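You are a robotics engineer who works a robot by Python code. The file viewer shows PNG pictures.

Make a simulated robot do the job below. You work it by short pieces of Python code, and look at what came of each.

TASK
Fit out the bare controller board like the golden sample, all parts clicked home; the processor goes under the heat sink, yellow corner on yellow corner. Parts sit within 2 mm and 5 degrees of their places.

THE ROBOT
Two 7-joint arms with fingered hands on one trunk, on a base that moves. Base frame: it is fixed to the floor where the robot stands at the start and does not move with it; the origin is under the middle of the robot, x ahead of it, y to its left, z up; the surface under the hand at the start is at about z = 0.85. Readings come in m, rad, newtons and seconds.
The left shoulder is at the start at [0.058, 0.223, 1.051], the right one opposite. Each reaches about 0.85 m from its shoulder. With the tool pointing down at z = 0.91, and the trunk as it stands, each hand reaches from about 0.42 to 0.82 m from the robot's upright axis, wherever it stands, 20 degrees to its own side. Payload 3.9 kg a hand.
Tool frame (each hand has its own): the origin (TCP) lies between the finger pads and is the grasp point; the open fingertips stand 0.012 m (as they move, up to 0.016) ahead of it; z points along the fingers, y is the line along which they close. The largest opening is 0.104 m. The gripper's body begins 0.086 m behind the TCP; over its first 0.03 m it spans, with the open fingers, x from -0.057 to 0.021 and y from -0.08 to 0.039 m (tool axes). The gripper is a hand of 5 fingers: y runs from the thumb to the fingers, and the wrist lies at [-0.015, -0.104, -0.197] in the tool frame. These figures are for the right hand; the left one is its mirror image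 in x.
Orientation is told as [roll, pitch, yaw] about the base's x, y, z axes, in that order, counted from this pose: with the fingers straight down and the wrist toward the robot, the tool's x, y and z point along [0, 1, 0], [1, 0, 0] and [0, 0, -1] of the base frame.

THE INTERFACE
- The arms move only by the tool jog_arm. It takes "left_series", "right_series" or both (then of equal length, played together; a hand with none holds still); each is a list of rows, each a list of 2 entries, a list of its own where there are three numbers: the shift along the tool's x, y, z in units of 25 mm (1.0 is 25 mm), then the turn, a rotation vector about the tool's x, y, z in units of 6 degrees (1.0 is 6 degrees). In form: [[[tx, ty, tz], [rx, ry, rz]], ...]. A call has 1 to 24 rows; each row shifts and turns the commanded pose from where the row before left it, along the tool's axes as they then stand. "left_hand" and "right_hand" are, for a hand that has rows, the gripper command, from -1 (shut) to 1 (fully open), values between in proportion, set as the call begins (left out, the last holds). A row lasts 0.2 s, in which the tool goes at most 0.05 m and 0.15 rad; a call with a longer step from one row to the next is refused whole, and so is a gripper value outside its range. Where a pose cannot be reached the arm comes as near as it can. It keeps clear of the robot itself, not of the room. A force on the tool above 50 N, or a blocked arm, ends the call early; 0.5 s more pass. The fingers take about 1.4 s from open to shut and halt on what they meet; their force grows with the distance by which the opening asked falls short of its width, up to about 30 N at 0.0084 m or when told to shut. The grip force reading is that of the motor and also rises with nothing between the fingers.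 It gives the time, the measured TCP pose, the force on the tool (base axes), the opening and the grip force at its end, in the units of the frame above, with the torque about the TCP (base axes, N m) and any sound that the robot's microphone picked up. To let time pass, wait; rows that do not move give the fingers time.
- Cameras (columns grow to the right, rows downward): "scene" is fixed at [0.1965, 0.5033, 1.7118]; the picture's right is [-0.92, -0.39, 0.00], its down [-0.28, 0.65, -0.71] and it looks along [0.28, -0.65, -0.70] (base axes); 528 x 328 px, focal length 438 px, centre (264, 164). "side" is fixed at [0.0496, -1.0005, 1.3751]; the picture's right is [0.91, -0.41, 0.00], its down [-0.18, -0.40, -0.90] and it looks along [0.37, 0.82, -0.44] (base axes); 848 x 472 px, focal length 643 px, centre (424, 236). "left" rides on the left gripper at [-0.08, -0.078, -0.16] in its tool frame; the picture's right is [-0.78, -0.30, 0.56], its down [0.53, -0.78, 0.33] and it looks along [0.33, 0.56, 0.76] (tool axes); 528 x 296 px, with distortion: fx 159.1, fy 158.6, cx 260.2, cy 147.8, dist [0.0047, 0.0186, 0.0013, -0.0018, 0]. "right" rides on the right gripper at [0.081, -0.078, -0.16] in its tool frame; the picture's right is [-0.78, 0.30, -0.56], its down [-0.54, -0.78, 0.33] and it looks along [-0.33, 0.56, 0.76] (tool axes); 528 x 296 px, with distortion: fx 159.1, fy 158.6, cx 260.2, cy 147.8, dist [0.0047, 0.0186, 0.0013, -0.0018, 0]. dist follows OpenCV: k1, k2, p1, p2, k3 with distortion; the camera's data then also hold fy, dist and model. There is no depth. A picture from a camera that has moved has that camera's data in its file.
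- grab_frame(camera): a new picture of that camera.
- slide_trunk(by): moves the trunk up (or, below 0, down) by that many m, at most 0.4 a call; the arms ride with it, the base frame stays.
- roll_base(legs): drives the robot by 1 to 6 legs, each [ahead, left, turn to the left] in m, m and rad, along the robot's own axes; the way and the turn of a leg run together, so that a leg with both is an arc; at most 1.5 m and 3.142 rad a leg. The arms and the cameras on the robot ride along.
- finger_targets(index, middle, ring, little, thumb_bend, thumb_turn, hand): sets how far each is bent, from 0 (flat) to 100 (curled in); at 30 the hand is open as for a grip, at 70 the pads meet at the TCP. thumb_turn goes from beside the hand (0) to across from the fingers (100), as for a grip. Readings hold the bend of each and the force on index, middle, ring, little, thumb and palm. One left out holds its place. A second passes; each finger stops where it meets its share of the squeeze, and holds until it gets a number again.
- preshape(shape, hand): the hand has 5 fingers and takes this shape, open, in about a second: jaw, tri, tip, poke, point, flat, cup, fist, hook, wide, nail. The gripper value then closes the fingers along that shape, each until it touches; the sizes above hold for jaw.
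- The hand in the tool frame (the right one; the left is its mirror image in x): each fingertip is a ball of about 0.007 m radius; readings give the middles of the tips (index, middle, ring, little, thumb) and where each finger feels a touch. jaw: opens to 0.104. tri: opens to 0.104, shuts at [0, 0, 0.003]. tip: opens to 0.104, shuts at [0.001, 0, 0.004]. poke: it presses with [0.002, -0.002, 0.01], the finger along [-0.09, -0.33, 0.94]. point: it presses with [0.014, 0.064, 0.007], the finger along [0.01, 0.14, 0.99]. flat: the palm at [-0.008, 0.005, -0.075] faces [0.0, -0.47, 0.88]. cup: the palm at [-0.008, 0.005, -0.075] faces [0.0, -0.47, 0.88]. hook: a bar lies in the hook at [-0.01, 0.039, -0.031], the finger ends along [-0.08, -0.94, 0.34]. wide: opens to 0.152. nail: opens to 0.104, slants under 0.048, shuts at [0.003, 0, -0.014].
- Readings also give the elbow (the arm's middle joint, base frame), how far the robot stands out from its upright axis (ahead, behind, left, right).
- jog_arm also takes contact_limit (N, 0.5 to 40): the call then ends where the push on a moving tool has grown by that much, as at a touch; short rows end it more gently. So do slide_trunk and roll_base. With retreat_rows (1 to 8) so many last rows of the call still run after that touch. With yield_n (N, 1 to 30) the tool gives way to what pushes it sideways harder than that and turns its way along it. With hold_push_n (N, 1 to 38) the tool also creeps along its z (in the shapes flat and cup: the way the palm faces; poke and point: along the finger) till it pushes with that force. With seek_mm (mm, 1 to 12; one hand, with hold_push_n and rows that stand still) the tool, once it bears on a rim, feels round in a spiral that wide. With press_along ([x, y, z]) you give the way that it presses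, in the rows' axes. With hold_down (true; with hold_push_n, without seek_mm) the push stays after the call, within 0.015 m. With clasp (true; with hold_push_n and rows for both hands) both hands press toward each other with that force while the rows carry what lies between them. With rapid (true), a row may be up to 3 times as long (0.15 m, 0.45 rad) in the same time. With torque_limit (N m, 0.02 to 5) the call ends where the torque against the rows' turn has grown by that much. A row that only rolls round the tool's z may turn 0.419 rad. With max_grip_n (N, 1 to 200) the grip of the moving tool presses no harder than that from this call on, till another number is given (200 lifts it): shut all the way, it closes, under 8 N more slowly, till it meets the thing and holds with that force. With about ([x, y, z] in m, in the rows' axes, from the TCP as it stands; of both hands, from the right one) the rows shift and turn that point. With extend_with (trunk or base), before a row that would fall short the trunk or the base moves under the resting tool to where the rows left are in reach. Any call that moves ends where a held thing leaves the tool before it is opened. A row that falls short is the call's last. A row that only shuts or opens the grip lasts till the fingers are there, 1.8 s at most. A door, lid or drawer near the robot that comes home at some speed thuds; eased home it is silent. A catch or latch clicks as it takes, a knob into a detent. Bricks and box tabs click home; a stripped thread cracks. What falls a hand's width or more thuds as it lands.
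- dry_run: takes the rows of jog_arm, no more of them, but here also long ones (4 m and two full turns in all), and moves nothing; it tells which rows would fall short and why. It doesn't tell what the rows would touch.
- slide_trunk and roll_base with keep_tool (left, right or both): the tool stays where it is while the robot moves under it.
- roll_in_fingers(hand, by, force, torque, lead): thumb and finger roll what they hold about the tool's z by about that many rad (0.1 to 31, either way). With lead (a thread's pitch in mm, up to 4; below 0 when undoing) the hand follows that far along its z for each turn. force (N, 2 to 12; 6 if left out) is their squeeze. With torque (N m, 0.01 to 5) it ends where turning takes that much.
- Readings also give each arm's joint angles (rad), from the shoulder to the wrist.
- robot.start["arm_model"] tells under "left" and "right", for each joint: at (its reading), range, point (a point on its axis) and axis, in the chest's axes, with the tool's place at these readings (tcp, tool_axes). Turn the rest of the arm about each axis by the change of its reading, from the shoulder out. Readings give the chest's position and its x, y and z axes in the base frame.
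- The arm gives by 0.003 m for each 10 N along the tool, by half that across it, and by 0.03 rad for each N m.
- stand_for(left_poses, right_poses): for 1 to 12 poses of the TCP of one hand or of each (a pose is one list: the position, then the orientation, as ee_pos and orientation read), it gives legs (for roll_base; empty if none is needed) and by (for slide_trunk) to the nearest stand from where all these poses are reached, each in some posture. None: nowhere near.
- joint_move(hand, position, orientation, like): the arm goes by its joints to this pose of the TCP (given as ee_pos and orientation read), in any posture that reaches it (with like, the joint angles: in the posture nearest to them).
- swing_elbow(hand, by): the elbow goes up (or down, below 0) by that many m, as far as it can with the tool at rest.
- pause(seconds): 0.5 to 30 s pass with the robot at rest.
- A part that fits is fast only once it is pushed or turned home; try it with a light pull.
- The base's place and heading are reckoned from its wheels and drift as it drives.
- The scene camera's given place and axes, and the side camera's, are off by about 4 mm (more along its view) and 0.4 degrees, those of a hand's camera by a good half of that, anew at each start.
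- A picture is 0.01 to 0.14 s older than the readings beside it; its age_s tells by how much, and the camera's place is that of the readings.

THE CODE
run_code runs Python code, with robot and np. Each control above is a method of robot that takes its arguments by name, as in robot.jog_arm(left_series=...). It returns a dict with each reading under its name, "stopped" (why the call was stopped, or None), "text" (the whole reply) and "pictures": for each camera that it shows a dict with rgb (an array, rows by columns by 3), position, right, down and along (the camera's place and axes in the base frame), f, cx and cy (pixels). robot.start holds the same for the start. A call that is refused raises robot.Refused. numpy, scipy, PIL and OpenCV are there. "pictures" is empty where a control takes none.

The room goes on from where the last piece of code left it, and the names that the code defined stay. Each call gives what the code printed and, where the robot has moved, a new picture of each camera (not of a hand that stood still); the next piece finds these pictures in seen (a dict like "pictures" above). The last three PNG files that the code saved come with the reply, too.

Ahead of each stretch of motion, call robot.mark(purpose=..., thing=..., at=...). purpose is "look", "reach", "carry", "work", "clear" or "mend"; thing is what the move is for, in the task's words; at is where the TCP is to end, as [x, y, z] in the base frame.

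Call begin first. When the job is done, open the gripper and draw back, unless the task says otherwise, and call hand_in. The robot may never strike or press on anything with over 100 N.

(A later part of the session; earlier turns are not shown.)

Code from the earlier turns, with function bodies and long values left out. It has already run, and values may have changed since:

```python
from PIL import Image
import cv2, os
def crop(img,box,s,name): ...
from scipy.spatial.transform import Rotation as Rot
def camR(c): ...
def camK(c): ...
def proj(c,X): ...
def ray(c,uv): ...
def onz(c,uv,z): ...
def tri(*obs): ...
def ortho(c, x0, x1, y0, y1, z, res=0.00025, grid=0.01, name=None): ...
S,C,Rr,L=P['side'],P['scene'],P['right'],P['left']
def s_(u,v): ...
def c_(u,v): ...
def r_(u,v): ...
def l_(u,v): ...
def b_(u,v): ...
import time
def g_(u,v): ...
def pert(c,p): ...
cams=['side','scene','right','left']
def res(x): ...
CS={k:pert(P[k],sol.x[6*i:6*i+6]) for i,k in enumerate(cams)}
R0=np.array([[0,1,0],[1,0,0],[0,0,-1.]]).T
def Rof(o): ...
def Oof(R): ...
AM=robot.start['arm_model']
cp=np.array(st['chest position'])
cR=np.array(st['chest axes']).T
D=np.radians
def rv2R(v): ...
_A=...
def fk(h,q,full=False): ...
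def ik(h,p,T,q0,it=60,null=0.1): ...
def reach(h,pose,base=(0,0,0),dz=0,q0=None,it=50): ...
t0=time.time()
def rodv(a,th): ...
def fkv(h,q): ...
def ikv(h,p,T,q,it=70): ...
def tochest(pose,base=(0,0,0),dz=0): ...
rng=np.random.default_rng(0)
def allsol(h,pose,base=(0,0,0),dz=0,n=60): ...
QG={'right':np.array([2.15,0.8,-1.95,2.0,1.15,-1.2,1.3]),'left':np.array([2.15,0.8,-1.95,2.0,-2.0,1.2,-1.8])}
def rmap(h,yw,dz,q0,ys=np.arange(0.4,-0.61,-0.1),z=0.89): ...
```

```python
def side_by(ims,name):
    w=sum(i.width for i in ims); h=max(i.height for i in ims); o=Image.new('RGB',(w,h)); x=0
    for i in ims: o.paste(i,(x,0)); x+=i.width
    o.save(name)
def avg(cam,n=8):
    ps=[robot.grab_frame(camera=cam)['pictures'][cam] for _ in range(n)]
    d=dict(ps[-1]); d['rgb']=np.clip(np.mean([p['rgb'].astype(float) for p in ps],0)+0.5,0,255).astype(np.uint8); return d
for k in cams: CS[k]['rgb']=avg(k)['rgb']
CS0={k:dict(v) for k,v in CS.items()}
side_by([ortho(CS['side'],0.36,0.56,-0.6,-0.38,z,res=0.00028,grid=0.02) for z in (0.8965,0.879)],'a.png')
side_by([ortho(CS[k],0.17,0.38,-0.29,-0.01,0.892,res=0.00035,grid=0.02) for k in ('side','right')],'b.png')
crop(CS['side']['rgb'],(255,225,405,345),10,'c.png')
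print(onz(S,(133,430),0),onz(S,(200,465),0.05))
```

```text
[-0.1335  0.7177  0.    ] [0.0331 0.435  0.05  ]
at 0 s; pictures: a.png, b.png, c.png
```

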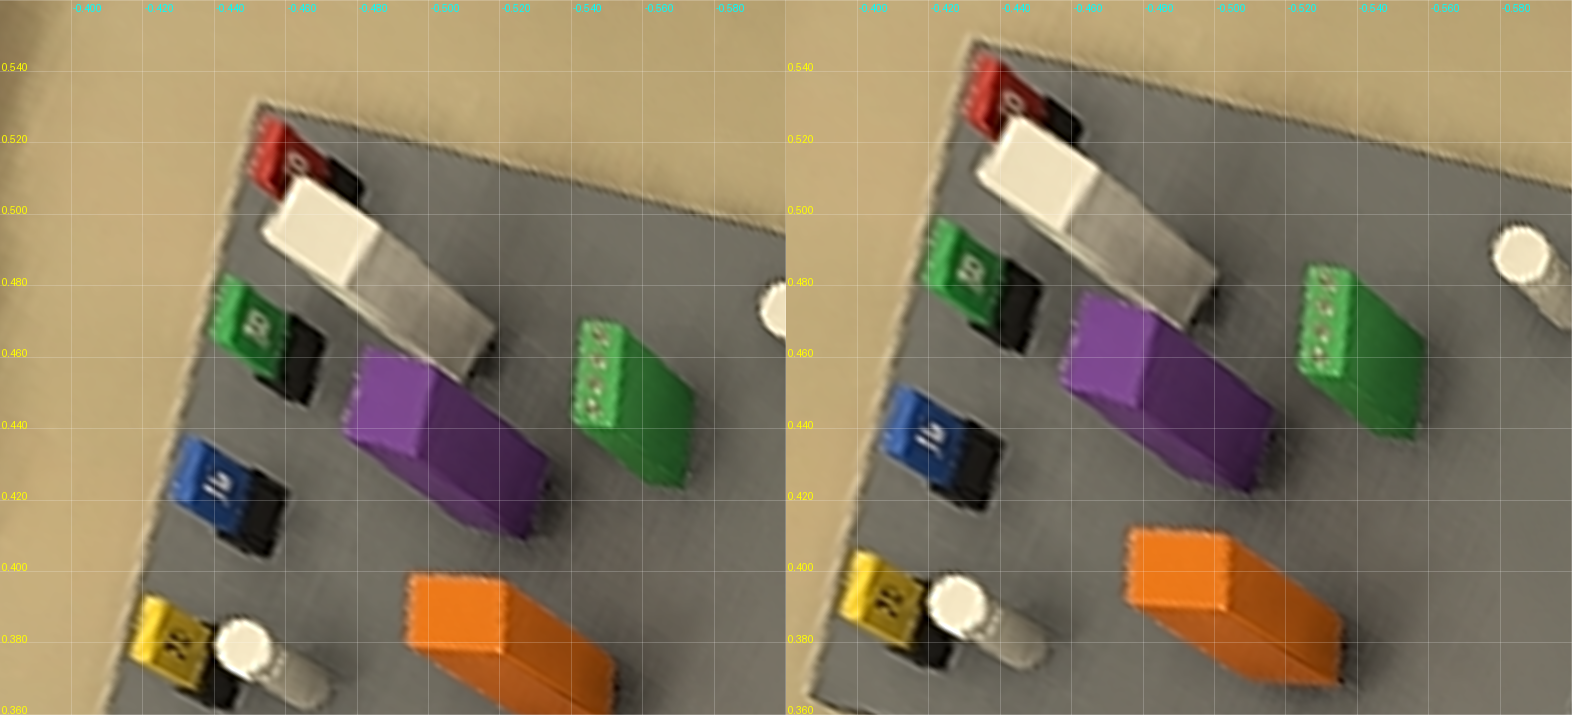

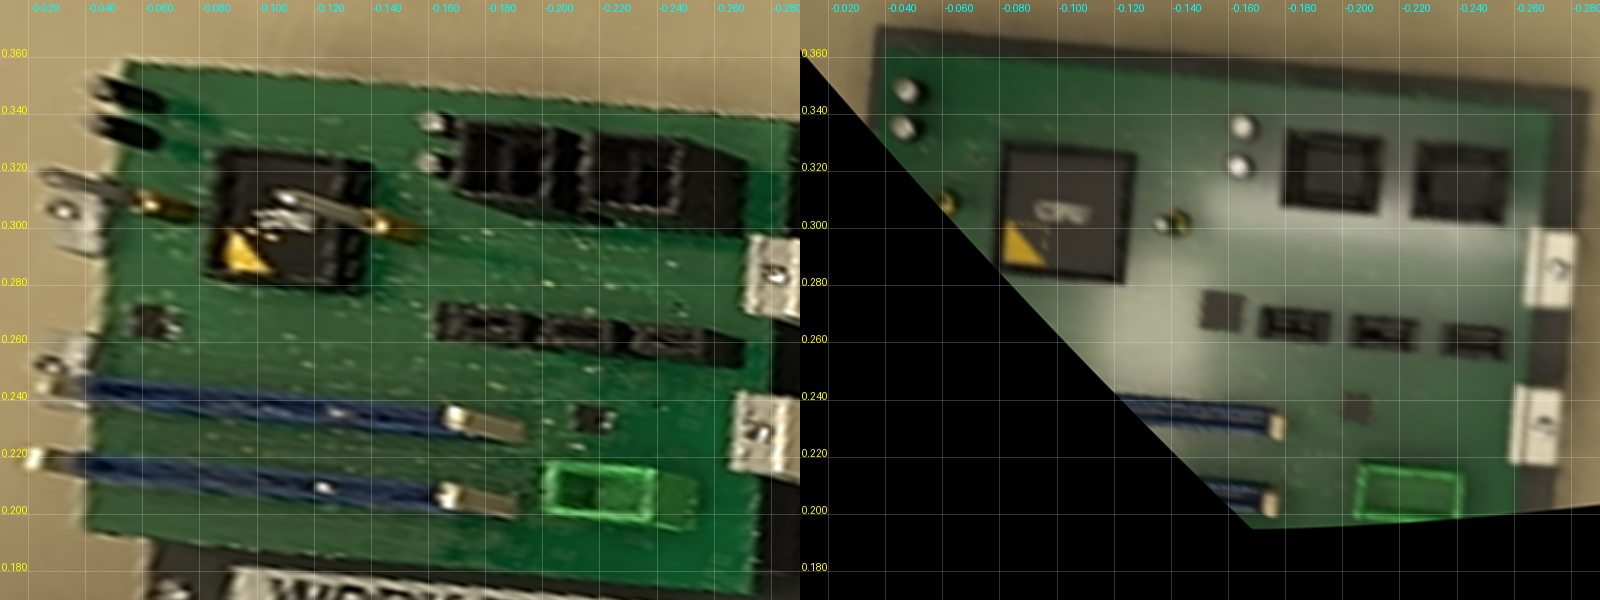

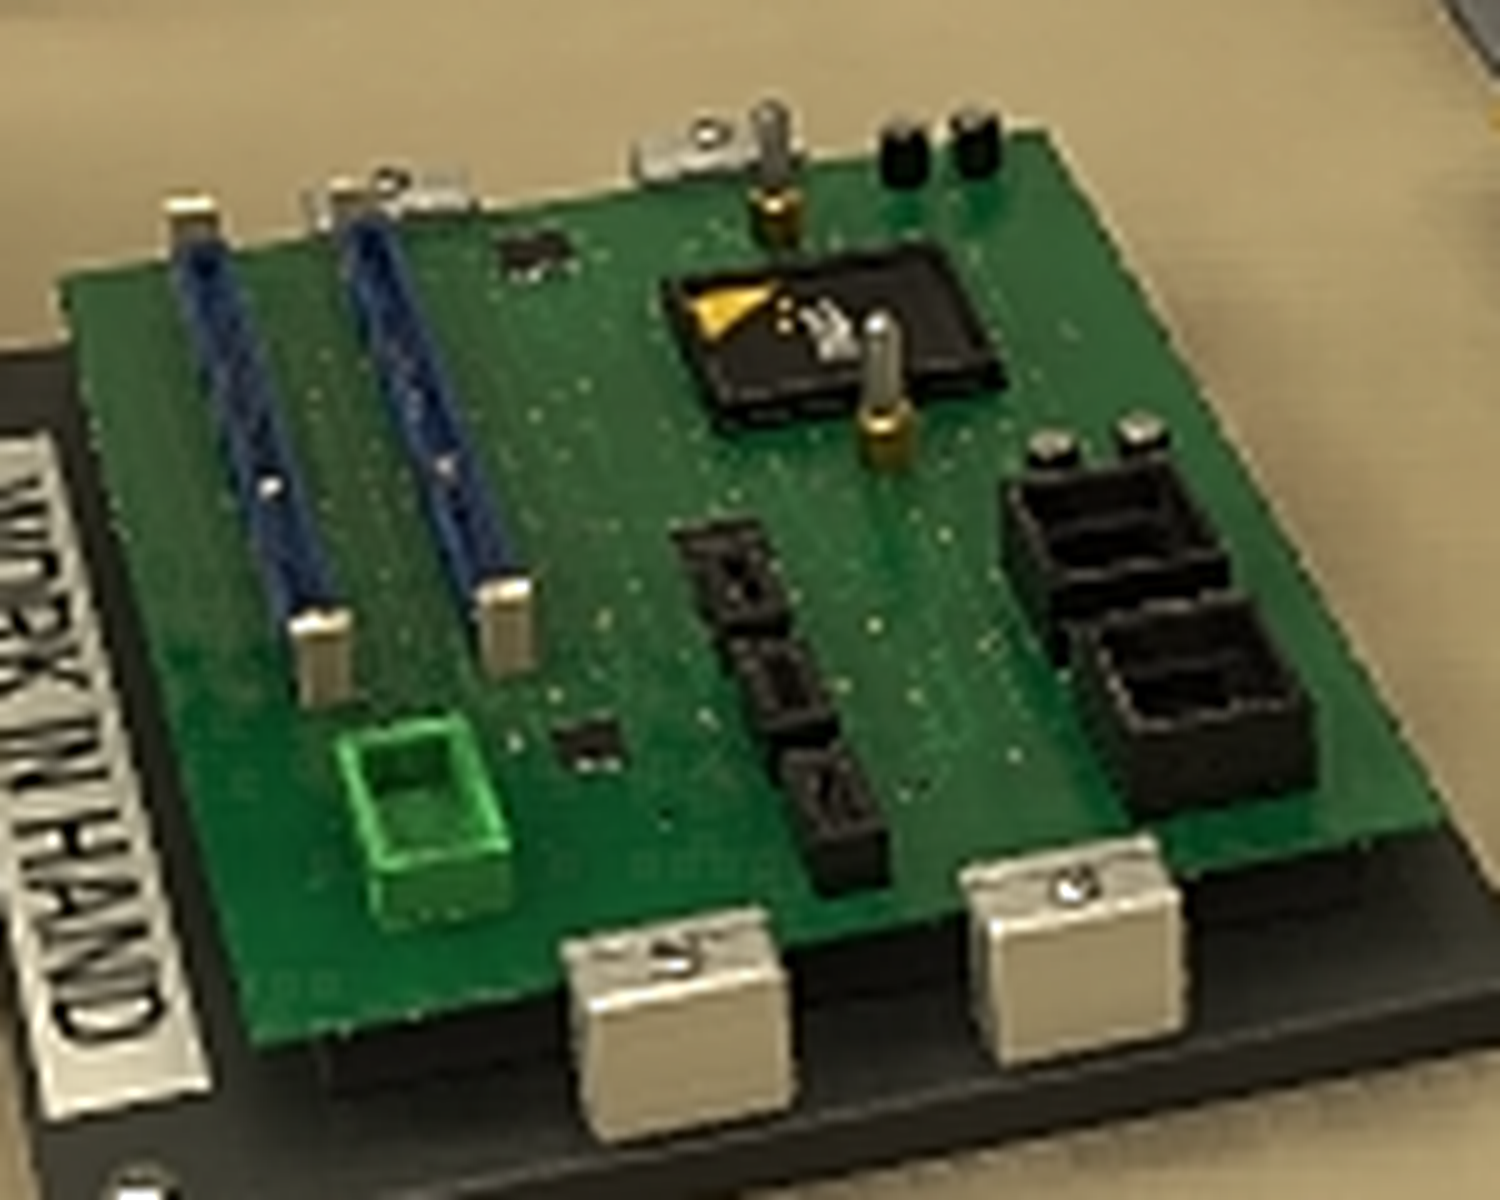

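```python
TASKS={
'cpu':[([0.610,0.131,0.87],-3),([0.305,-0.102,0.89],-5)],
'hs':[([0.535,0.125,0.88],-31),([0.305,-0.102,0.91],-5)],
'ram1':[([0.556,0.043,0.885],-95),([0.238,-0.105,0.91],-5)],
'ram2':[([0.551,-0.007,0.885],85),([0.211,-0.103,0.91],-5)],
'nut1':[([0.393,-0.424,0.87],-14),([0.309,-0.06,0.91],-5)],
'nut2':[([0.492,-0.583,0.87],-14),([0.302,-0.14,0.91],-5)],
'fY':[([0.397,-0.399,0.875],76),([0.266,-0.182,0.90],-5)],
'fR':[([0.536,-0.433,0.875],76),([0.263,-0.213,0.90],-5)],
'white':[([0.495,-0.47,0.89],-33),([0.32,-0.196,0.915],-5)],
'orange':[([0.388,-0.508,0.89],-1),([0.316,-0.241,0.915],-5)],
'plug':[([0.467,-0.534,0.875],85),([0.207,-0.223,0.90],-5)],
}
# margin table in the robot frame for the right hand (left = mirror)
gx=np.arange(0.1,0.86,0.03); gy=np.arange(-0.8,0.41,0.04); gw=np.arange(-130,151,20)
def table(dz):
    G=np.array(np.meshgrid(gx,gy,gw,indexing='ij')).reshape(3,-1).T
    T=Rot.from_euler('z',D(G[:,2:3])).as_matrix()@R0; p=np.c_[G[:,:2],np.full(len(G),0.90)]
    wr=p+T@np.array([-0.015,-0.104,-0.197]); cam=p+T@np.array([0.081,-0.078,-0.16])
    q,e,m,pts=ikv('right',(p-cp-[0,0,dz])@cR,cR.T@T,np.tile(QG['right'],(len(G),1)),it=60)
    m=np.where(e<0.003,m,-0.3)
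    def dbox(w): return np.hypot(np.maximum(w[:,0]-0.12,0),np.maximum(np.abs(w[:,1])-0.16,0))
    m=np.minimum(m,(np.minimum(dbox(wr),dbox(cam)+0.03)-0.09)*8)
    sh=np.linalg.norm(wr-[0.058,-0.223,1.051+dz],axis=1)
    m=np.minimum(m,q[:,3]-0.35)
    return m.reshape(len(gx),len(gy),len(gw))
t0=time.time(); TB={0:table(0)}; print(time.time()-t0)
```

```text
14.372987031936646
at 0 s; pictures: none, as the robot has not moved
```

```python
from scipy.interpolate import RegularGridInterpolator as RGI
TB[0.15]=table(0.15)
B=np.array(np.meshgrid(np.arange(-0.4,0.01,0.01),np.arange(-0.6,0.5,0.02),np.arange(-60,61,5),indexing='ij')).reshape(3,-1).T
def marg(h,p,yw,dz):
    c,s=np.cos(D(B[:,2])),np.sin(D(B[:,2])); dx=p[0]-B[:,0]; dy=p[1]-B[:,1]
    x=c*dx+s*dy; y=-s*dx+c*dy; w=yw-B[:,2]
    if h=='left': y=-y; w=-w
    return RGI((gx,gy,gw),TB[dz],bounds_error=False,fill_value=-1)(np.c_[x,y,w])
for dz in (0,0.15):
    M={(n,h):np.minimum(*[marg(h,p,yw,dz) for p,yw in t]) for n,t in TASKS.items() for h in('left','right')}
    for grp in (['cpu','hs','ram1'],['cpu','hs','ram1','ram2'],['nut1','nut2','fY','fR','white','orange','plug'],['ram2','nut1','nut2','fY','fR','white','orange','plug'],list(TASKS)):
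        sc=np.min([np.maximum(M[n,'left'],M[n,'right']) for n in grp],0)
        print(dz,grp)
        for lim in (0,15,30,60):
            s2=np.where(np.abs(B[:,2])<=lim,sc,-9); i=np.argmax(s2)
            print('    ',np.round(B[i],2),round(sc[i],2),''.join('L' if M[n,'left'][i]>M[n,'right'][i] else 'R' for n in grp))
```

```text
0 ['cpu', 'hs', 'ram1']
     [-0.08  0.48  0.  ] 0.33 RRR
     [ -0.11   0.04 -15.  ] 0.38 LLL
     [ -0.15   0.12 -30.  ] 0.48 LLL
     [ -0.16   0.14 -35.  ] 0.48 LLL
0 ['cpu', 'hs', 'ram1', 'ram2']
     [-0.02  0.42  0.  ] 0.22 RRRR
     [ 0.    0.42 -5.  ] 0.26 RRRR
     [ 0.    0.42 -5.  ] 0.26 RRRR
     [ 0.    0.42 -5.  ] 0.26 RRRR
0 ['nut1', 'nut2', 'fY', 'fR', 'white', 'orange', 'plug']
     [-0.14 -0.28  0.  ] 0.22 LRRRRRR
     [-0.15 -0.3   5.  ] 0.31 LRRRRRR
     [-0.23 -0.38 30.  ] 0.39 RRRRRRR
     [-0.24 -0.4  35.  ] 0.42 RRRRRRR
0 ['ram2', 'nut1', 'nut2', 'fY', 'fR', 'white', 'orange', 'plug']
     [-0.13 -0.16  0.  ] -0.07 LRRRRRRR
     [-0.08 -0.46 15.  ] 0.02 LLLLRLLR
     [-0.02 -0.46 30.  ] 0.05 LLRRRRLR
     [-0.02 -0.46 30.  ] 0.05 LLRRRRLR
0 ['cpu', 'hs', 'ram1', 'ram2', 'nut1', 'nut2', 'fY', 'fR', 'white', 'orange', 'plug']
     [-0.11 -0.16  0.  ] -0.24 LLLLRRRRRRR
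     [-0.12 -0.12 -5.  ] -0.15 LLLLRRRRRRR
     [-0.12 -0.12 -5.  ] -0.15 LLLLRRRRRRR
     [-0.12 -0.12 -5.  ] -0.15 LLLLRRRRRRR
0.15 ['cpu', 'hs', 'ram1']
     [-0.06  0.48  0.  ] 0.46 RRR
     [-0.04  0.48 -5.  ] 0.47 RRR
     [-0.04  0.48 -5.  ] 0.47 RRR
     [-0.04  0.48 -5.  ] 0.47 RRR
0.15 ['cpu', 'hs', 'ram1', 'ram2']
     [-0.01  0.42  0.  ] 0.27 RRRR
     [-0.01  0.42  0.  ] 0.27 RRRR
     [ -0.11   0.06 -30.  ] 0.28 LLLL
     [ -0.1    0.08 -35.  ] 0.28 LLLL
0.15 ['nut1', 'nut2', 'fY', 'fR', 'white', 'orange', 'plug']
     [-0.13 -0.3   0.  ] 0.19 LRRRRRR
     [-0.15 -0.3   5.  ] 0.29 LRRRRRR
     [-0.21 -0.34 25.  ] 0.38 RRRRRRR
     [-0.24 -0.44 40.  ] 0.42 RRRRRRR
0.15 ['ram2', 'nut1', 'nut2', 'fY', 'fR', 'white', 'orange', 'plug']
     [-0.13 -0.18  0.  ] 0.02 LRRRRRRR
     [ -0.12  -0.6  -15.  ] 0.06 LLLLLLLL
     [ -0.13  -0.6  -20.  ] 0.07 LLLLLLLL
     [ -0.13  -0.6  -20.  ] 0.07 LLLLLLLL
0.15 ['cpu', 'hs', 'ram1', 'ram2', 'nut1', 'nut2', 'fY', 'fR', 'white', 'orange', 'plug']
     [-0.1  -0.16  0.  ] -0.2 LLLLRRRRRRR
     [-0.11 -0.12 -5.  ] -0.11 LLLLRRRRRRR
     [-0.11 -0.12 -5.  ] -0.11 LLLLRRRRRRR
     [-0.11 -0.12 -5.  ] -0.11 LLLLRRRRRRR
at 0 s; pictures: none, as the robot has not moved
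```

```python
def Ryaw(yw,lean=0,pitch=0):
    # lean: about tool x ; pitch: about tool y
    return rv2R([0,0,D(yw)])@R0@rv2R([D(lean),0,0])@rv2R([0,D(pitch),0])
print('wrist offset lean -15/+15',Ryaw(85,-15)@[0,0,-1],Ryaw(85,15)@[0,0,-1])
PA=[([0.610,0.131,0.87],Ryaw(-3)),([0.305,-0.102,0.89],Ryaw(-5)),([0.535,0.125,0.88],Ryaw(-31)),([0.556,0.043,0.885],Ryaw(-95)),([0.238,-0.105,0.91],Ryaw(-5)),([0.211,-0.103,0.91],Ryaw(-5)),([0.211,-0.103,0.97],Ryaw(-5)),([0.54,-0.006,0.885],Ryaw(85,12)),([0.54,-0.006,0.885],Ryaw(-95,-12)),([0.211,-0.103,0.91],Ryaw(175))]
def evalstand(h,PS,b,dz,q0,it=80):
    Rb=rv2R([0,0,D(b[2])])
    p=np.array([cR.T@(Rb.T@(np.array(a)-[b[0],b[1],0])-cp-[0,0,dz]) for a,T in PS]); T=np.array([cR.T@Rb.T@T for a,T in PS])
    q,e,m,pts=ikv(h,p,T,np.tile(q0,(len(PS),1)),it)
    return np.where(e<0.002,np.minimum(m,q[:,3]-0.3),-e*10),q,pts@cR.T+cp+[0,0,dz]
for dz in (0,0.1):
  for b in [(-0.11,0.04,-15),(-0.13,0.08,-25),(-0.11,0.06,-30),(-0.13,0.12,-30),(-0.10,0.1,-35),(-0.12,0.14,-40),(-0.08,0.14,-45)]:
    m,q,pts=evalstand('left',PA,b,dz,QG['left']); print(dz,b,np.round(m,2),'wrist',np.round(pts[5,5],2))
print(np.round(q,2))
```

```text
wrist offset lean -15/+15 [-0.0226 -0.2578  0.9659] [0.0226 0.2578 0.9659]
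0 (-0.11, 0.04, -15) [ 0.72  0.53  0.42 -4.37  0.43  0.39  0.44  0.27 -4.14 -5.29] wrist [ 0.24 -0.06  1.11]
0 (-0.13, 0.08, -25) [ 0.71  0.54  0.49 -3.98  0.47  0.43  0.47  0.26 -3.85 -5.14] wrist [ 0.28 -0.04  1.11]
0 (-0.11, 0.06, -30) [ 0.71  0.38  0.5  -3.44  0.31  0.28  0.34  0.29 -3.36 -4.56] wrist [ 0.26 -0.01  1.11]
0 (-0.13, 0.12, -30) [ 0.7   0.52  0.59 -3.63  0.5   0.45  0.46  0.24 -3.56 -5.  ] wrist [ 0.31 -0.05  1.11]
0 (-0.1, 0.1, -35) [ 0.7   0.43  0.55 -3.04  0.38  0.36  0.42  0.28 -3.   -4.29] wrist [ 0.27 -0.03  1.11]
0 (-0.12, 0.14, -40) [ 0.7   0.49  0.59 -3.08  0.48  0.46  0.43  0.25 -3.05 -4.47] wrist [ 0.32 -0.02  1.11]
0 (-0.08, 0.14, -45) [ 0.62  0.41  0.38 -2.52  0.39  0.38  0.4   0.26 -2.5  -3.78] wrist [ 0.29 -0.02  1.11]
0.1 (-0.11, 0.04, -15) [ 0.69  0.51  0.53 -5.03  0.38  0.32  0.36  0.35 -4.92 -5.39] wrist [ 0.24 -0.06  1.11]
0.1 (-0.13, 0.08, -25) [ 0.69  0.52  0.61 -4.48  0.46  0.41  0.42  0.35 -4.52 -5.35] wrist [ 0.28 -0.04  1.11]
0.1 (-0.11, 0.06, -30) [ 0.67  0.4   0.63 -3.88  0.31  0.28  0.27  0.38 -3.96 -4.76] wrist [ 0.26 -0.01  1.11]
0.1 (-0.13, 0.12, -30) [ 0.68  0.51  0.68 -4.08  0.46  0.4   0.43  0.34 -4.18 -5.37] wrist [ 0.31 -0.05  1.11]
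0.1 (-0.1, 0.1, -35) [ 0.62  0.45  0.57 -3.46  0.38  0.36  0.35  0.37 -3.57 -4.66] wrist [ 0.27 -0.03  1.11]
0.1 (-0.12, 0.14, -40) [ 0.63  0.48  0.62 -3.48  0.47  0.45  0.44  0.36 -3.61 -4.89] wrist [ 0.32 -0.02  1.11]
0.1 (-0.08, 0.14, -45) [ 0.55  0.42  0.41 -2.92  0.39  0.38  0.37  0.36 -3.05 -4.3 ] wrist [ 0.29 -0.02  1.11]
[[ 1.79  1.38 -1.9   1.86 -2.31  1.15 -1.68]
 [ 2.04  0.32 -2.1   2.09 -1.95  1.56 -0.64]
 [ 1.81  1.56 -1.9   2.1  -2.26  0.95 -2.1 ]
 [ 0.9   1.1  -0.59  1.49 -1.52  1.24 -3.  ]
 [ 2.15  0.12 -2.08  2.13 -1.76  1.55 -0.48]
 [ 2.16  0.04 -2.06  2.14 -1.71  1.56 -0.4 ]
 [ 2.33  0.08 -1.99  2.14 -1.55  1.54 -0.5 ]
 [ 1.95  0.69 -2.1   1.35 -1.44  1.65 -0.28]
 [ 0.73  0.94 -0.33  1.51 -1.56  1.19 -3.  ]
 [ 1.12  0.24 -0.85  1.67 -1.53  1.88 -3.  ]]
at 0 s; pictures: none, as the robot has not moved
```

```python
QB1=QG['left'].copy(); QB2=QG['right'].copy()
_q=QG['right']; QG['right']=QB1; TB['B1']=table(0); QG['right']=_q
def mm(key,names):
    return np.min([marg('left',p,yw,key) for n in names for p,yw in TASKS[n]],0)
for key in ('B1',0):
  for grp in (['cpu','hs','ram1'],['cpu','hs','ram2'],['cpu','hs','ram1','ram2']):
    sc=mm(key,grp); print(key,grp)
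    for lim in (15,30,45,60):
        s2=np.where(np.abs(B[:,2])<=lim,sc,-9); i=np.argmax(s2); print('    ',np.round(B[i],2),round(sc[i],2))
PA[7]=([0.54,-0.006,0.885],Ryaw(85,12))
for b in [(-0.11,0.04,-15),(-0.13,0.08,-25),(-0.11,0.06,-30),(-0.13,0.12,-30),(-0.10,0.1,-35),(-0.12,0.14,-40)]:
    m,q,pts=evalstand('left',PA,b,0,QB2); print(b,np.round(m,2),'wrist',np.round(pts[5,5],2))
print(np.round(q,2))
```

```text
B1 ['cpu', 'hs', 'ram1']
     [ -0.18  -0.1  -15.  ] -0.3
     [  0.     0.28 -30.  ] -0.3
     [  0.     0.28 -30.  ] -0.3
     [  0.    0.4 -55. ] -0.19
B1 ['cpu', 'hs', 'ram2']
     [ -0.11  -0.02 -15.  ] 0.12
     [ -0.11   0.02 -25.  ] 0.17
     [ -0.11   0.02 -25.  ] 0.17
     [ -0.11   0.02 -25.  ] 0.17
B1 ['cpu', 'hs', 'ram1', 'ram2']
     [ -0.18  -0.1  -15.  ] -0.3
     [ -0.14  -0.06 -30.  ] -0.3
     [ -0.14  -0.06 -30.  ] -0.3
     [ -0.14  -0.06 -30.  ] -0.3
0 ['cpu', 'hs', 'ram1']
     [ -0.11   0.04 -15.  ] 0.38
     [ -0.15   0.12 -30.  ] 0.48
     [ -0.16   0.14 -35.  ] 0.48
     [ -0.16   0.14 -35.  ] 0.48
0 ['cpu', 'hs', 'ram2']
     [ -0.11  -0.02 -15.  ] 0.12
     [ -0.11   0.02 -25.  ] 0.18
     [ -0.05   0.1  -35.  ] 0.18
     [ -0.05   0.1  -35.  ] 0.18
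0 ['cpu', 'hs', 'ram1', 'ram2']
     [ -0.11  -0.02 -15.  ] 0.12
     [ -0.11   0.02 -25.  ] 0.18
     [ -0.05   0.1  -35.  ] 0.18
     [ -0.05   0.1  -35.  ] 0.18
(-0.11, 0.04, -15) [0.73 0.52 0.74 0.6  0.43 0.39 0.44 0.27 0.67 0.43] wrist [ 0.24 -0.06  1.11]
(-0.13, 0.08, -25) [0.72 0.53 0.73 0.68 0.47 0.43 0.47 0.26 0.65 0.44] wrist [ 0.28 -0.04  1.11]
(-0.11, 0.06, -30) [0.72 0.38 0.63 0.71 0.31 0.28 0.34 0.29 0.62 0.51] wrist [ 0.26 -0.01  1.11]
(-0.13, 0.12, -30) [0.72 0.52 0.73 0.73 0.5  0.45 0.46 0.24 0.66 0.44] wrist [ 0.31 -0.05  1.11]
(-0.1, 0.1, -35) [0.71 0.43 0.54 0.74 0.38 0.36 0.42 0.29 0.64 0.53] wrist [ 0.27 -0.03  1.11]
(-0.12, 0.14, -40) [0.71 0.48 0.59 0.74 0.48 0.46 0.43 0.26 0.64 0.51] wrist [ 0.32 -0.02  1.11]
[[ 2.    1.2  -1.86  1.66  1.06 -1.24  1.2 ]
 [ 2.25  0.34 -2.01  1.98  1.38 -1.52  2.2 ]
 [ 2.05  1.39 -1.84  1.92  1.2  -1.1   0.79]
 [ 1.9   1.06 -1.73  1.29  2.12 -1.12 -0.85]
 [ 2.36  0.2  -1.98  2.03  1.55 -1.53  2.34]
 [ 2.39  0.14 -1.95  2.06  1.6  -1.53  2.41]
 [ 2.5   0.18 -1.89  2.    1.72 -1.58  2.28]
 [ 2.11  0.47 -2.2   1.04  1.87 -1.75  2.6 ]
 [ 1.78  1.07 -1.62  1.35  2.22 -0.94 -0.9 ]
 [ 1.86  0.43 -1.57  1.57  2.32 -1.5  -1.39]]
at 0 s; pictures: none, as the robot has not moved
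```

```python
LOG=[]; SHOTS=[]
def show(r,h=None):
    global ST
    ST=r; LOG.append({k:v for k,v in r.items() if k!='pictures'})
    keep=[]
    for ln in r['text'].split('\n'):
        k=ln.split(':')[0]
        if h and k.startswith('right' if h=='left' else 'left'): continue
        if k in('stands out','chest axes','trunk travel left (down, up)'): continue
        keep.append(ln)
    print('stopped:',r['stopped']); print('\n'.join(keep))
def leg(dx,dy,th):
    if abs(th)<1e-6: return [dx,dy,0.]
    V=np.array([[np.sin(th),-(1-np.cos(th))],[1-np.cos(th),np.sin(th)]])/th
    a=np.linalg.solve(V,[dx,dy]); return [float(a[0]),float(a[1]),float(th)]
robot.mark(purpose='reach',thing='processor',at=[0.35,-0.13,1.19])
r=robot.roll_base(legs=[leg(-0.132,0.089,D(-27))]); show(r); print(r['pictures'].keys())
```

```text
stopped: None
t: 2.2
left_ee_pos: [0.345, -0.1375, 1.1927]
left_orientation: [0.002, 0.002, -0.484]
left_contact_force: [-0.2, -0.4, -0.2]
left_moment: [-0.01, -0.04, 0.01]
left_gripper_width: 0.1039
left_gripper_force: 0.1
left_shape: jaw
left_bend: [30.0, 30.0, 30.0, 30.0, 30.0, 97.0]
left_finger forces: [0.0, 0.1, 0.1, 0.0, 0.0, 0.0]
left_fingertips: [[-0.006, 0.058, 0.0022], [0.011, 0.0586, 0.0034], [0.0279, 0.0602, -0.0002], [0.0431, 0.057, -0.019], [-0.0004, -0.059, 0.0025]]
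left_joint angles: [2.285, 0.208, -1.232, 1.251, -1.768, 1.84, -2.142]
left_elbow: [0.2843, 0.1774, 1.2252]
right_ee_pos: [0.0576, -0.3748, 1.1587]
right_orientation: [0.002, 0.0, -0.482]
right_contact_force: [0.4, 0.4, 0.6]
right_moment: [0.02, 0.01, 0.0]
right_gripper_width: 0.1039
right_gripper_force: 0.1
right_shape: jaw
right_bend: [30.0, 30.0, 30.0, 30.0, 30.0, 97.0]
right_finger forces: [0.0, 0.1, 0.0, 0.0, 0.0, 0.0]
right_fingertips: [[0.006, 0.0577, 0.003], [-0.0116, 0.0588, 0.0044], [-0.0273, 0.0593, 0.0003], [-0.0425, 0.0569, -0.0192], [0.0006, -0.0585, 0.0019]]
right_joint angles: [0.38, 2.22, 0.435, 1.92, 2.103, -1.309, 0.559]
right_elbow: [-0.327, -0.3493, 1.2549]
robot x, y, heading: [-0.1343, 0.0916, -0.482]
chest position: [-0.1169, 0.0796, 1.057]
dict_keys([])
at 2 s; pictures: scene, right, left, side
```

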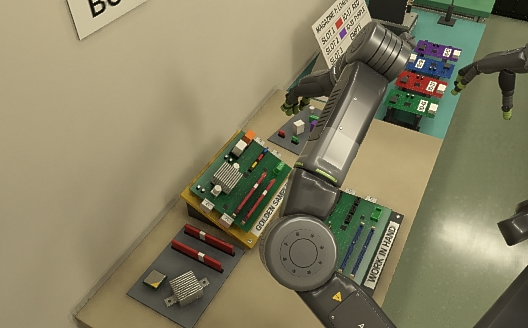

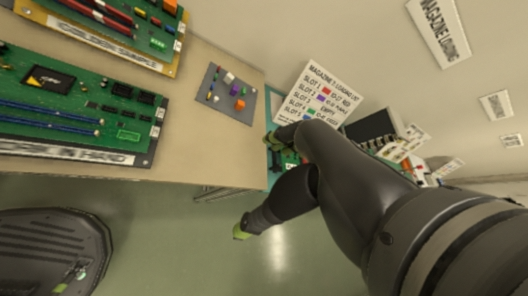

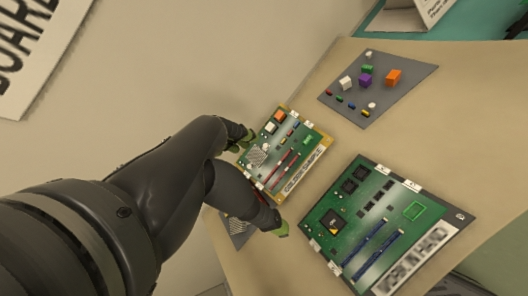

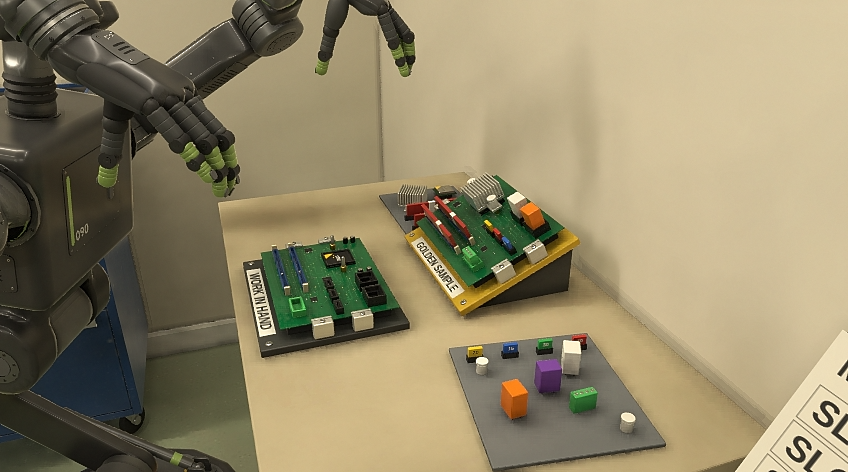

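```python
def shot(cam,tag,n=4):
    d=avg(cam,n); d['cam']=cam; d['tag']=tag
    if cam in('left','right'):
        d['tcp']=np.array(ST[cam+'_ee_pos']); d['ori']=np.array(ST[cam+'_orientation'])
    SHOTS.append(d); return d
def fixed(cam,n=4):
    d=dict(CS[cam]); d['rgb']=avg(cam,n)['rgb']; return d
L1=shot('left','A0'); R1=shot('right','A0'); C1=fixed('scene'); S1=fixed('side')
crop(C1['rgb'],(115,120,300,328),6,'a.png')
crop(L1['rgb'],(200,30,500,296),5,'b.png')
def chest(): return np.array(ST['chest position']),np.array(ST['chest axes']).T
def ikw(h,p,T,q0,it=100):
    c,R=chest(); q,e,m,pts=ikv(h,(R.T@(np.array(p)-c))[None],(R.T@T)[None],np.array(q0,float)[None],it); return q[0],e[0],m[0]
def fkw(h,q):
    c,R=chest(); p,T,pts,ax=fk(h,q,True); return c+R@p,R@T,c+pts@R.T
qa=np.array(ST['left_joint angles'])
for tgt in ([0.47,0.08,1.08],[0.56,0.13,1.02]):
    qb,e,m=ikw('left',tgt,Ryaw(-5),QB2); print(tgt,qb,e,m)
    for s in np.linspace(0,1,11):
        p,T,pts=fkw('left',qa+(qb-qa)*s); print('  ',np.round(p,3),np.round(T[:,2],2),'cam',np.round(p+T@[-0.08,-0.078,-0.16],2),'wr',np.round(pts[5],2))
print(onz(R1,(205,198),0),onz(R1,(240,190),0.0),onz(R1,(268,190),0.85))
```

```text
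[0.47, 0.08, 1.08] [ 2.4521  0.8515 -1.8146  1.7192  1.4645 -1.5772  1.1894] 6.73211026418436e-16 0.4299230073643898
   [ 0.345 -0.136  1.195] [-0.  0. -1.] cam [ 0.24 -0.17  1.35] wr [ 0.26 -0.07  1.39]
   [ 0.292 -0.192  1.206] [-0.33 -0.36 -0.87] cam [ 0.25 -0.16  1.39] wr [ 0.27 -0.06  1.39]
   [ 0.239 -0.225  1.254] [-0.63 -0.61 -0.48] cam [ 0.28 -0.14  1.42] wr [ 0.28 -0.04  1.38]
   [ 0.22  -0.234  1.328] [-0.69 -0.72  0.09] cam [ 0.33 -0.11  1.42] wr [ 0.3  -0.03  1.37]
   [ 0.251 -0.223  1.4  ] [-0.39 -0.71  0.58] cam [ 0.38 -0.08  1.39] wr [ 0.31 -0.01  1.36]
   [ 0.326 -0.197  1.44 ] [ 0.16 -0.61  0.77] cam [ 0.4  -0.05  1.33] wr [0.32 0.01 1.35]
   [ 0.42  -0.158  1.428] [ 0.69 -0.46  0.56] cam [ 0.39 -0.04  1.28] wr [0.33 0.03 1.34]
   [ 0.499 -0.108  1.364] [ 0.96 -0.28  0.05] cam [ 0.36 -0.03  1.25] wr [0.34 0.04 1.32]
   [ 0.538 -0.05   1.266] [ 0.85 -0.13 -0.5 ] cam [ 0.35 -0.02  1.25] wr [0.35 0.06 1.31]
   [0.526 0.014 1.162] [ 0.47 -0.04 -0.88] cam [ 0.36 -0.01  1.25] wr [0.36 0.08 1.29]
   [0.47 0.08 1.08] [-0. -0. -1.] cam [0.39 0.01 1.24] wr [0.37 0.1  1.28]
[0.56, 0.13, 1.02] [ 2.256   0.9552 -1.7954  1.5495  1.3295 -1.4109  0.9731] 5.785761732480887e-16 0.5961974623083985
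   [ 0.345 -0.136  1.195] [-0.  0. -1.] cam [ 0.24 -0.17  1.35] wr [ 0.26 -0.07  1.39]
   [ 0.306 -0.187  1.2  ] [-0.33 -0.35 -0.88] cam [ 0.26 -0.16  1.39] wr [ 0.29 -0.06  1.38]
   [ 0.272 -0.219  1.241] [-0.61 -0.62 -0.49] cam [ 0.31 -0.13  1.41] wr [ 0.31 -0.04  1.37]
   [ 0.27  -0.228  1.309] [-0.65 -0.76  0.06] cam [ 0.37 -0.1   1.41] wr [ 0.33 -0.02  1.36]
   [ 0.315 -0.215  1.375] [-0.36 -0.75  0.56] cam [ 0.44 -0.06  1.37] wr [0.36 0.   1.34]
   [ 0.402 -0.18   1.411] [ 0.17 -0.61  0.77] cam [ 0.47 -0.03  1.31] wr [0.38 0.02 1.32]
   [ 0.504 -0.127  1.395] [ 0.7  -0.4   0.59] cam [ 0.47 -0.    1.25] wr [0.4  0.05 1.31]
   [ 0.59  -0.062  1.327] [ 0.98 -0.17  0.11] cam [0.45 0.01 1.21] wr [0.42 0.07 1.29]
   [0.632 0.007 1.222] [ 0.89 -0.01 -0.46] cam [0.44 0.02 1.2 ] wr [0.43 0.1  1.26]
   [0.62  0.072 1.111] [ 0.5   0.04 -0.86] cam [0.45 0.03 1.19] wr [0.45 0.13 1.24]
   [0.56 0.13 1.02] [-0. -0. -1.] cam [0.48 0.06 1.18] wr [0.46 0.15 1.22]
[ 0.1188 -0.6452  0.    ] [ 0.1683 -0.9516  0.    ] [ 0.0725 -0.6224  0.85  ]
at 2 s; pictures: a.png, b.png
```

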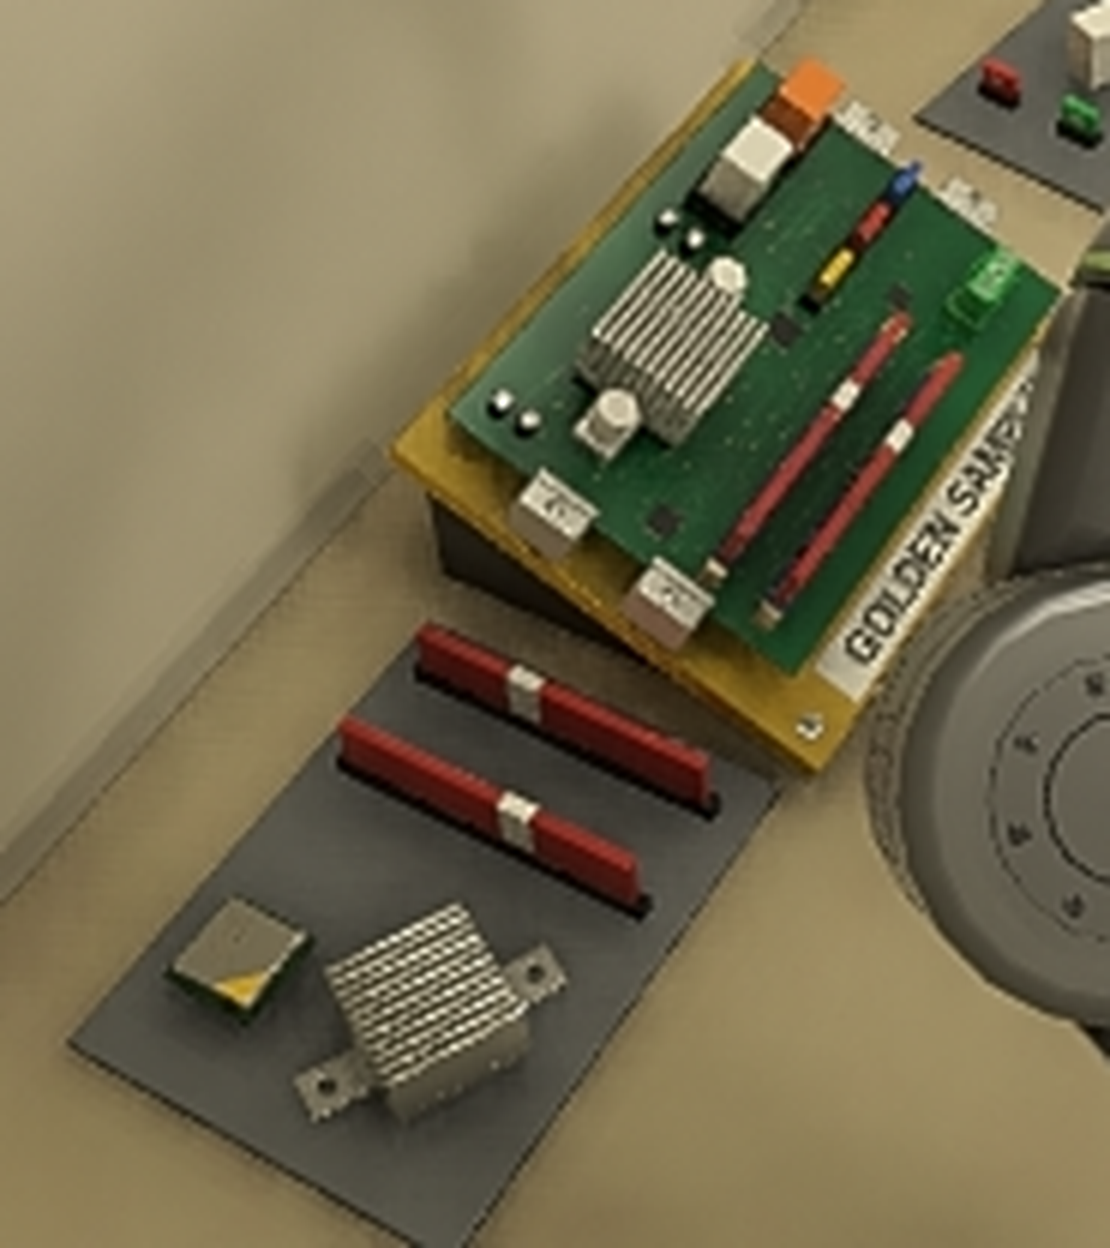

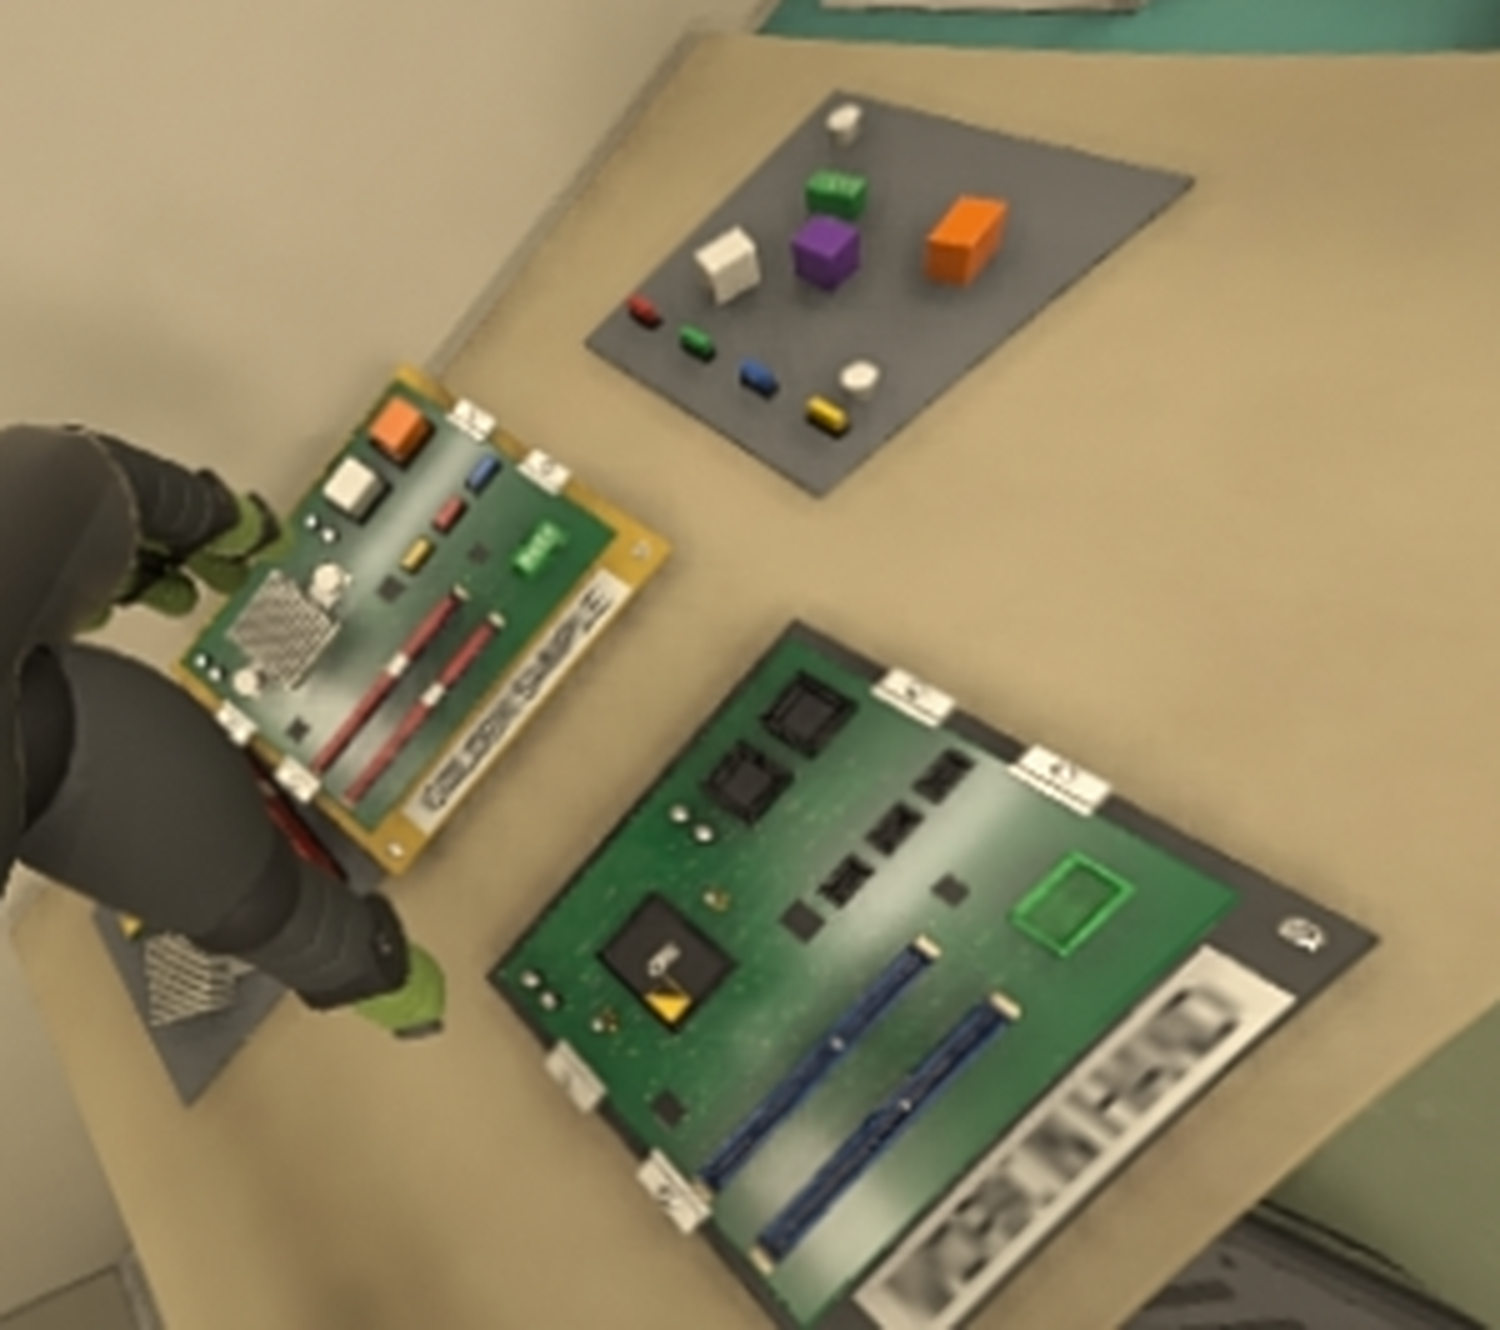

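```python
tgt=[0.45,0.07,1.07]
qb,e,m=ikw('left',tgt,Ryaw(-5),QB2); print(qb,e,m)
robot.mark(purpose='reach',thing='processor',at=tgt)
try:
    r=robot.joint_move(hand='left',position=tgt,orientation=[0,0,float(D(-5))],like=[float(v) for v in qb]); show(r,'left')
except robot.Refused as ex: print('refused',ex)
```

```text
[ 2.4586  0.843  -1.822   1.7928  1.4708 -1.5818  1.2701] 6.072381115616158e-16 0.4253072481629945
stopped: None
t: 8.8
left_ee_pos: [0.4496, 0.0692, 1.071]
left_orientation: [0.003, -0.002, -0.087]
left_contact_force: [0.4, 0.4, -0.4]
left_moment: [-0.01, 0.0, -0.02]
left_gripper_width: 0.104
left_gripper_force: 0.1
left_shape: jaw
left_bend: [30.0, 30.0, 30.0, 30.0, 30.0, 97.0]
left_finger forces: [0.1, 0.0, 0.0, 0.0, 0.0, 0.1]
left_fingertips: [[-0.006, 0.058, 0.0022], [0.011, 0.0586, 0.0034], [0.0279, 0.0602, -0.0002], [0.0431, 0.057, -0.019], [-0.0004, -0.059, 0.0025]]
left_joint angles: [2.429, 0.846, -1.765, 1.791, 1.454, -1.621, 1.265]
left_elbow: [0.2912, 0.3823, 1.1921]
robot x, y, heading: [-0.1344, 0.0916, -0.482]
chest position: [-0.1161, 0.0801, 1.0558]
at 9 s; pictures: scene, left, side
```

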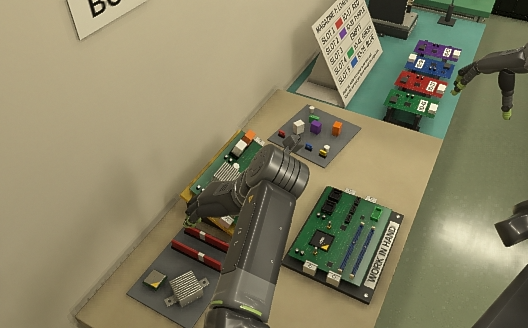

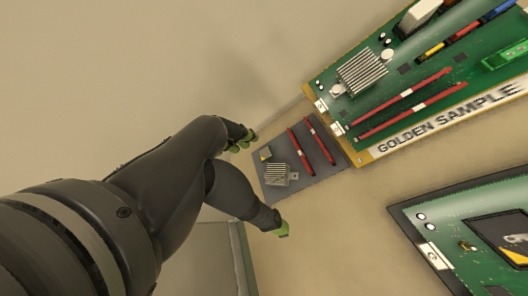

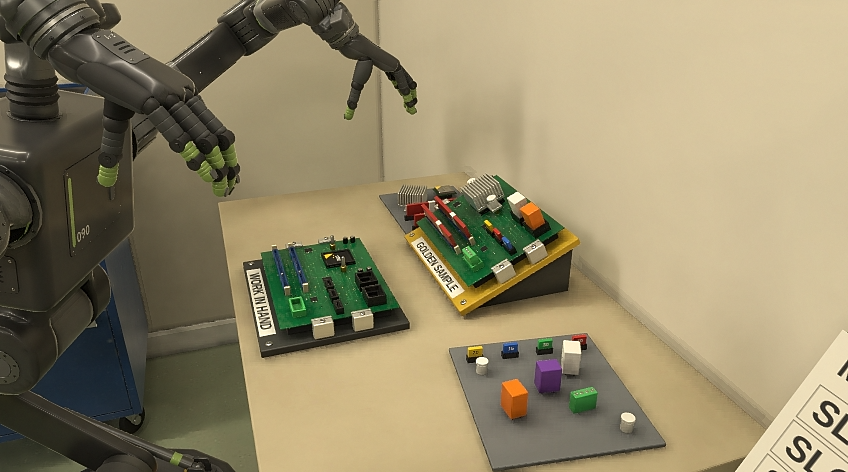

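```python
L2=shot('left','A1'); C2=fixed('scene'); S2=fixed('side')
r=robot.preshape(shape='tri',hand='left'); show(r,'left')
```

```text
stopped: None
t: 9.7
left_ee_pos: [0.4496, 0.0692, 1.071]
left_orientation: [0.003, -0.002, -0.087]
left_contact_force: [-0.4, -0.6, 0.8]
left_moment: [0.01, -0.01, 0.0]
left_gripper_width: 0.1019
left_gripper_force: 0.1
left_shape: tri
left_bend: [31.0, 30.0, 93.0, 92.0, 30.0, 97.0]
left_finger forces: [0.0, 0.0, 0.0, 0.0, 0.0, 0.0]
left_fingertips: [[-0.0081, 0.0578, 0.0028], [0.0082, 0.0594, 0.0042], [0.0253, -0.007, -0.0525], [0.0366, -0.0086, -0.0548], [-0.0004, -0.059, 0.0025]]
left_joint angles: [2.431, 0.846, -1.765, 1.791, 1.454, -1.621, 1.265]
left_elbow: [0.2912, 0.3823, 1.1921]
robot x, y, heading: [-0.1344, 0.0916, -0.482]
chest position: [-0.1161, 0.0801, 1.0558]
at 10 s; pictures: scene, side
```

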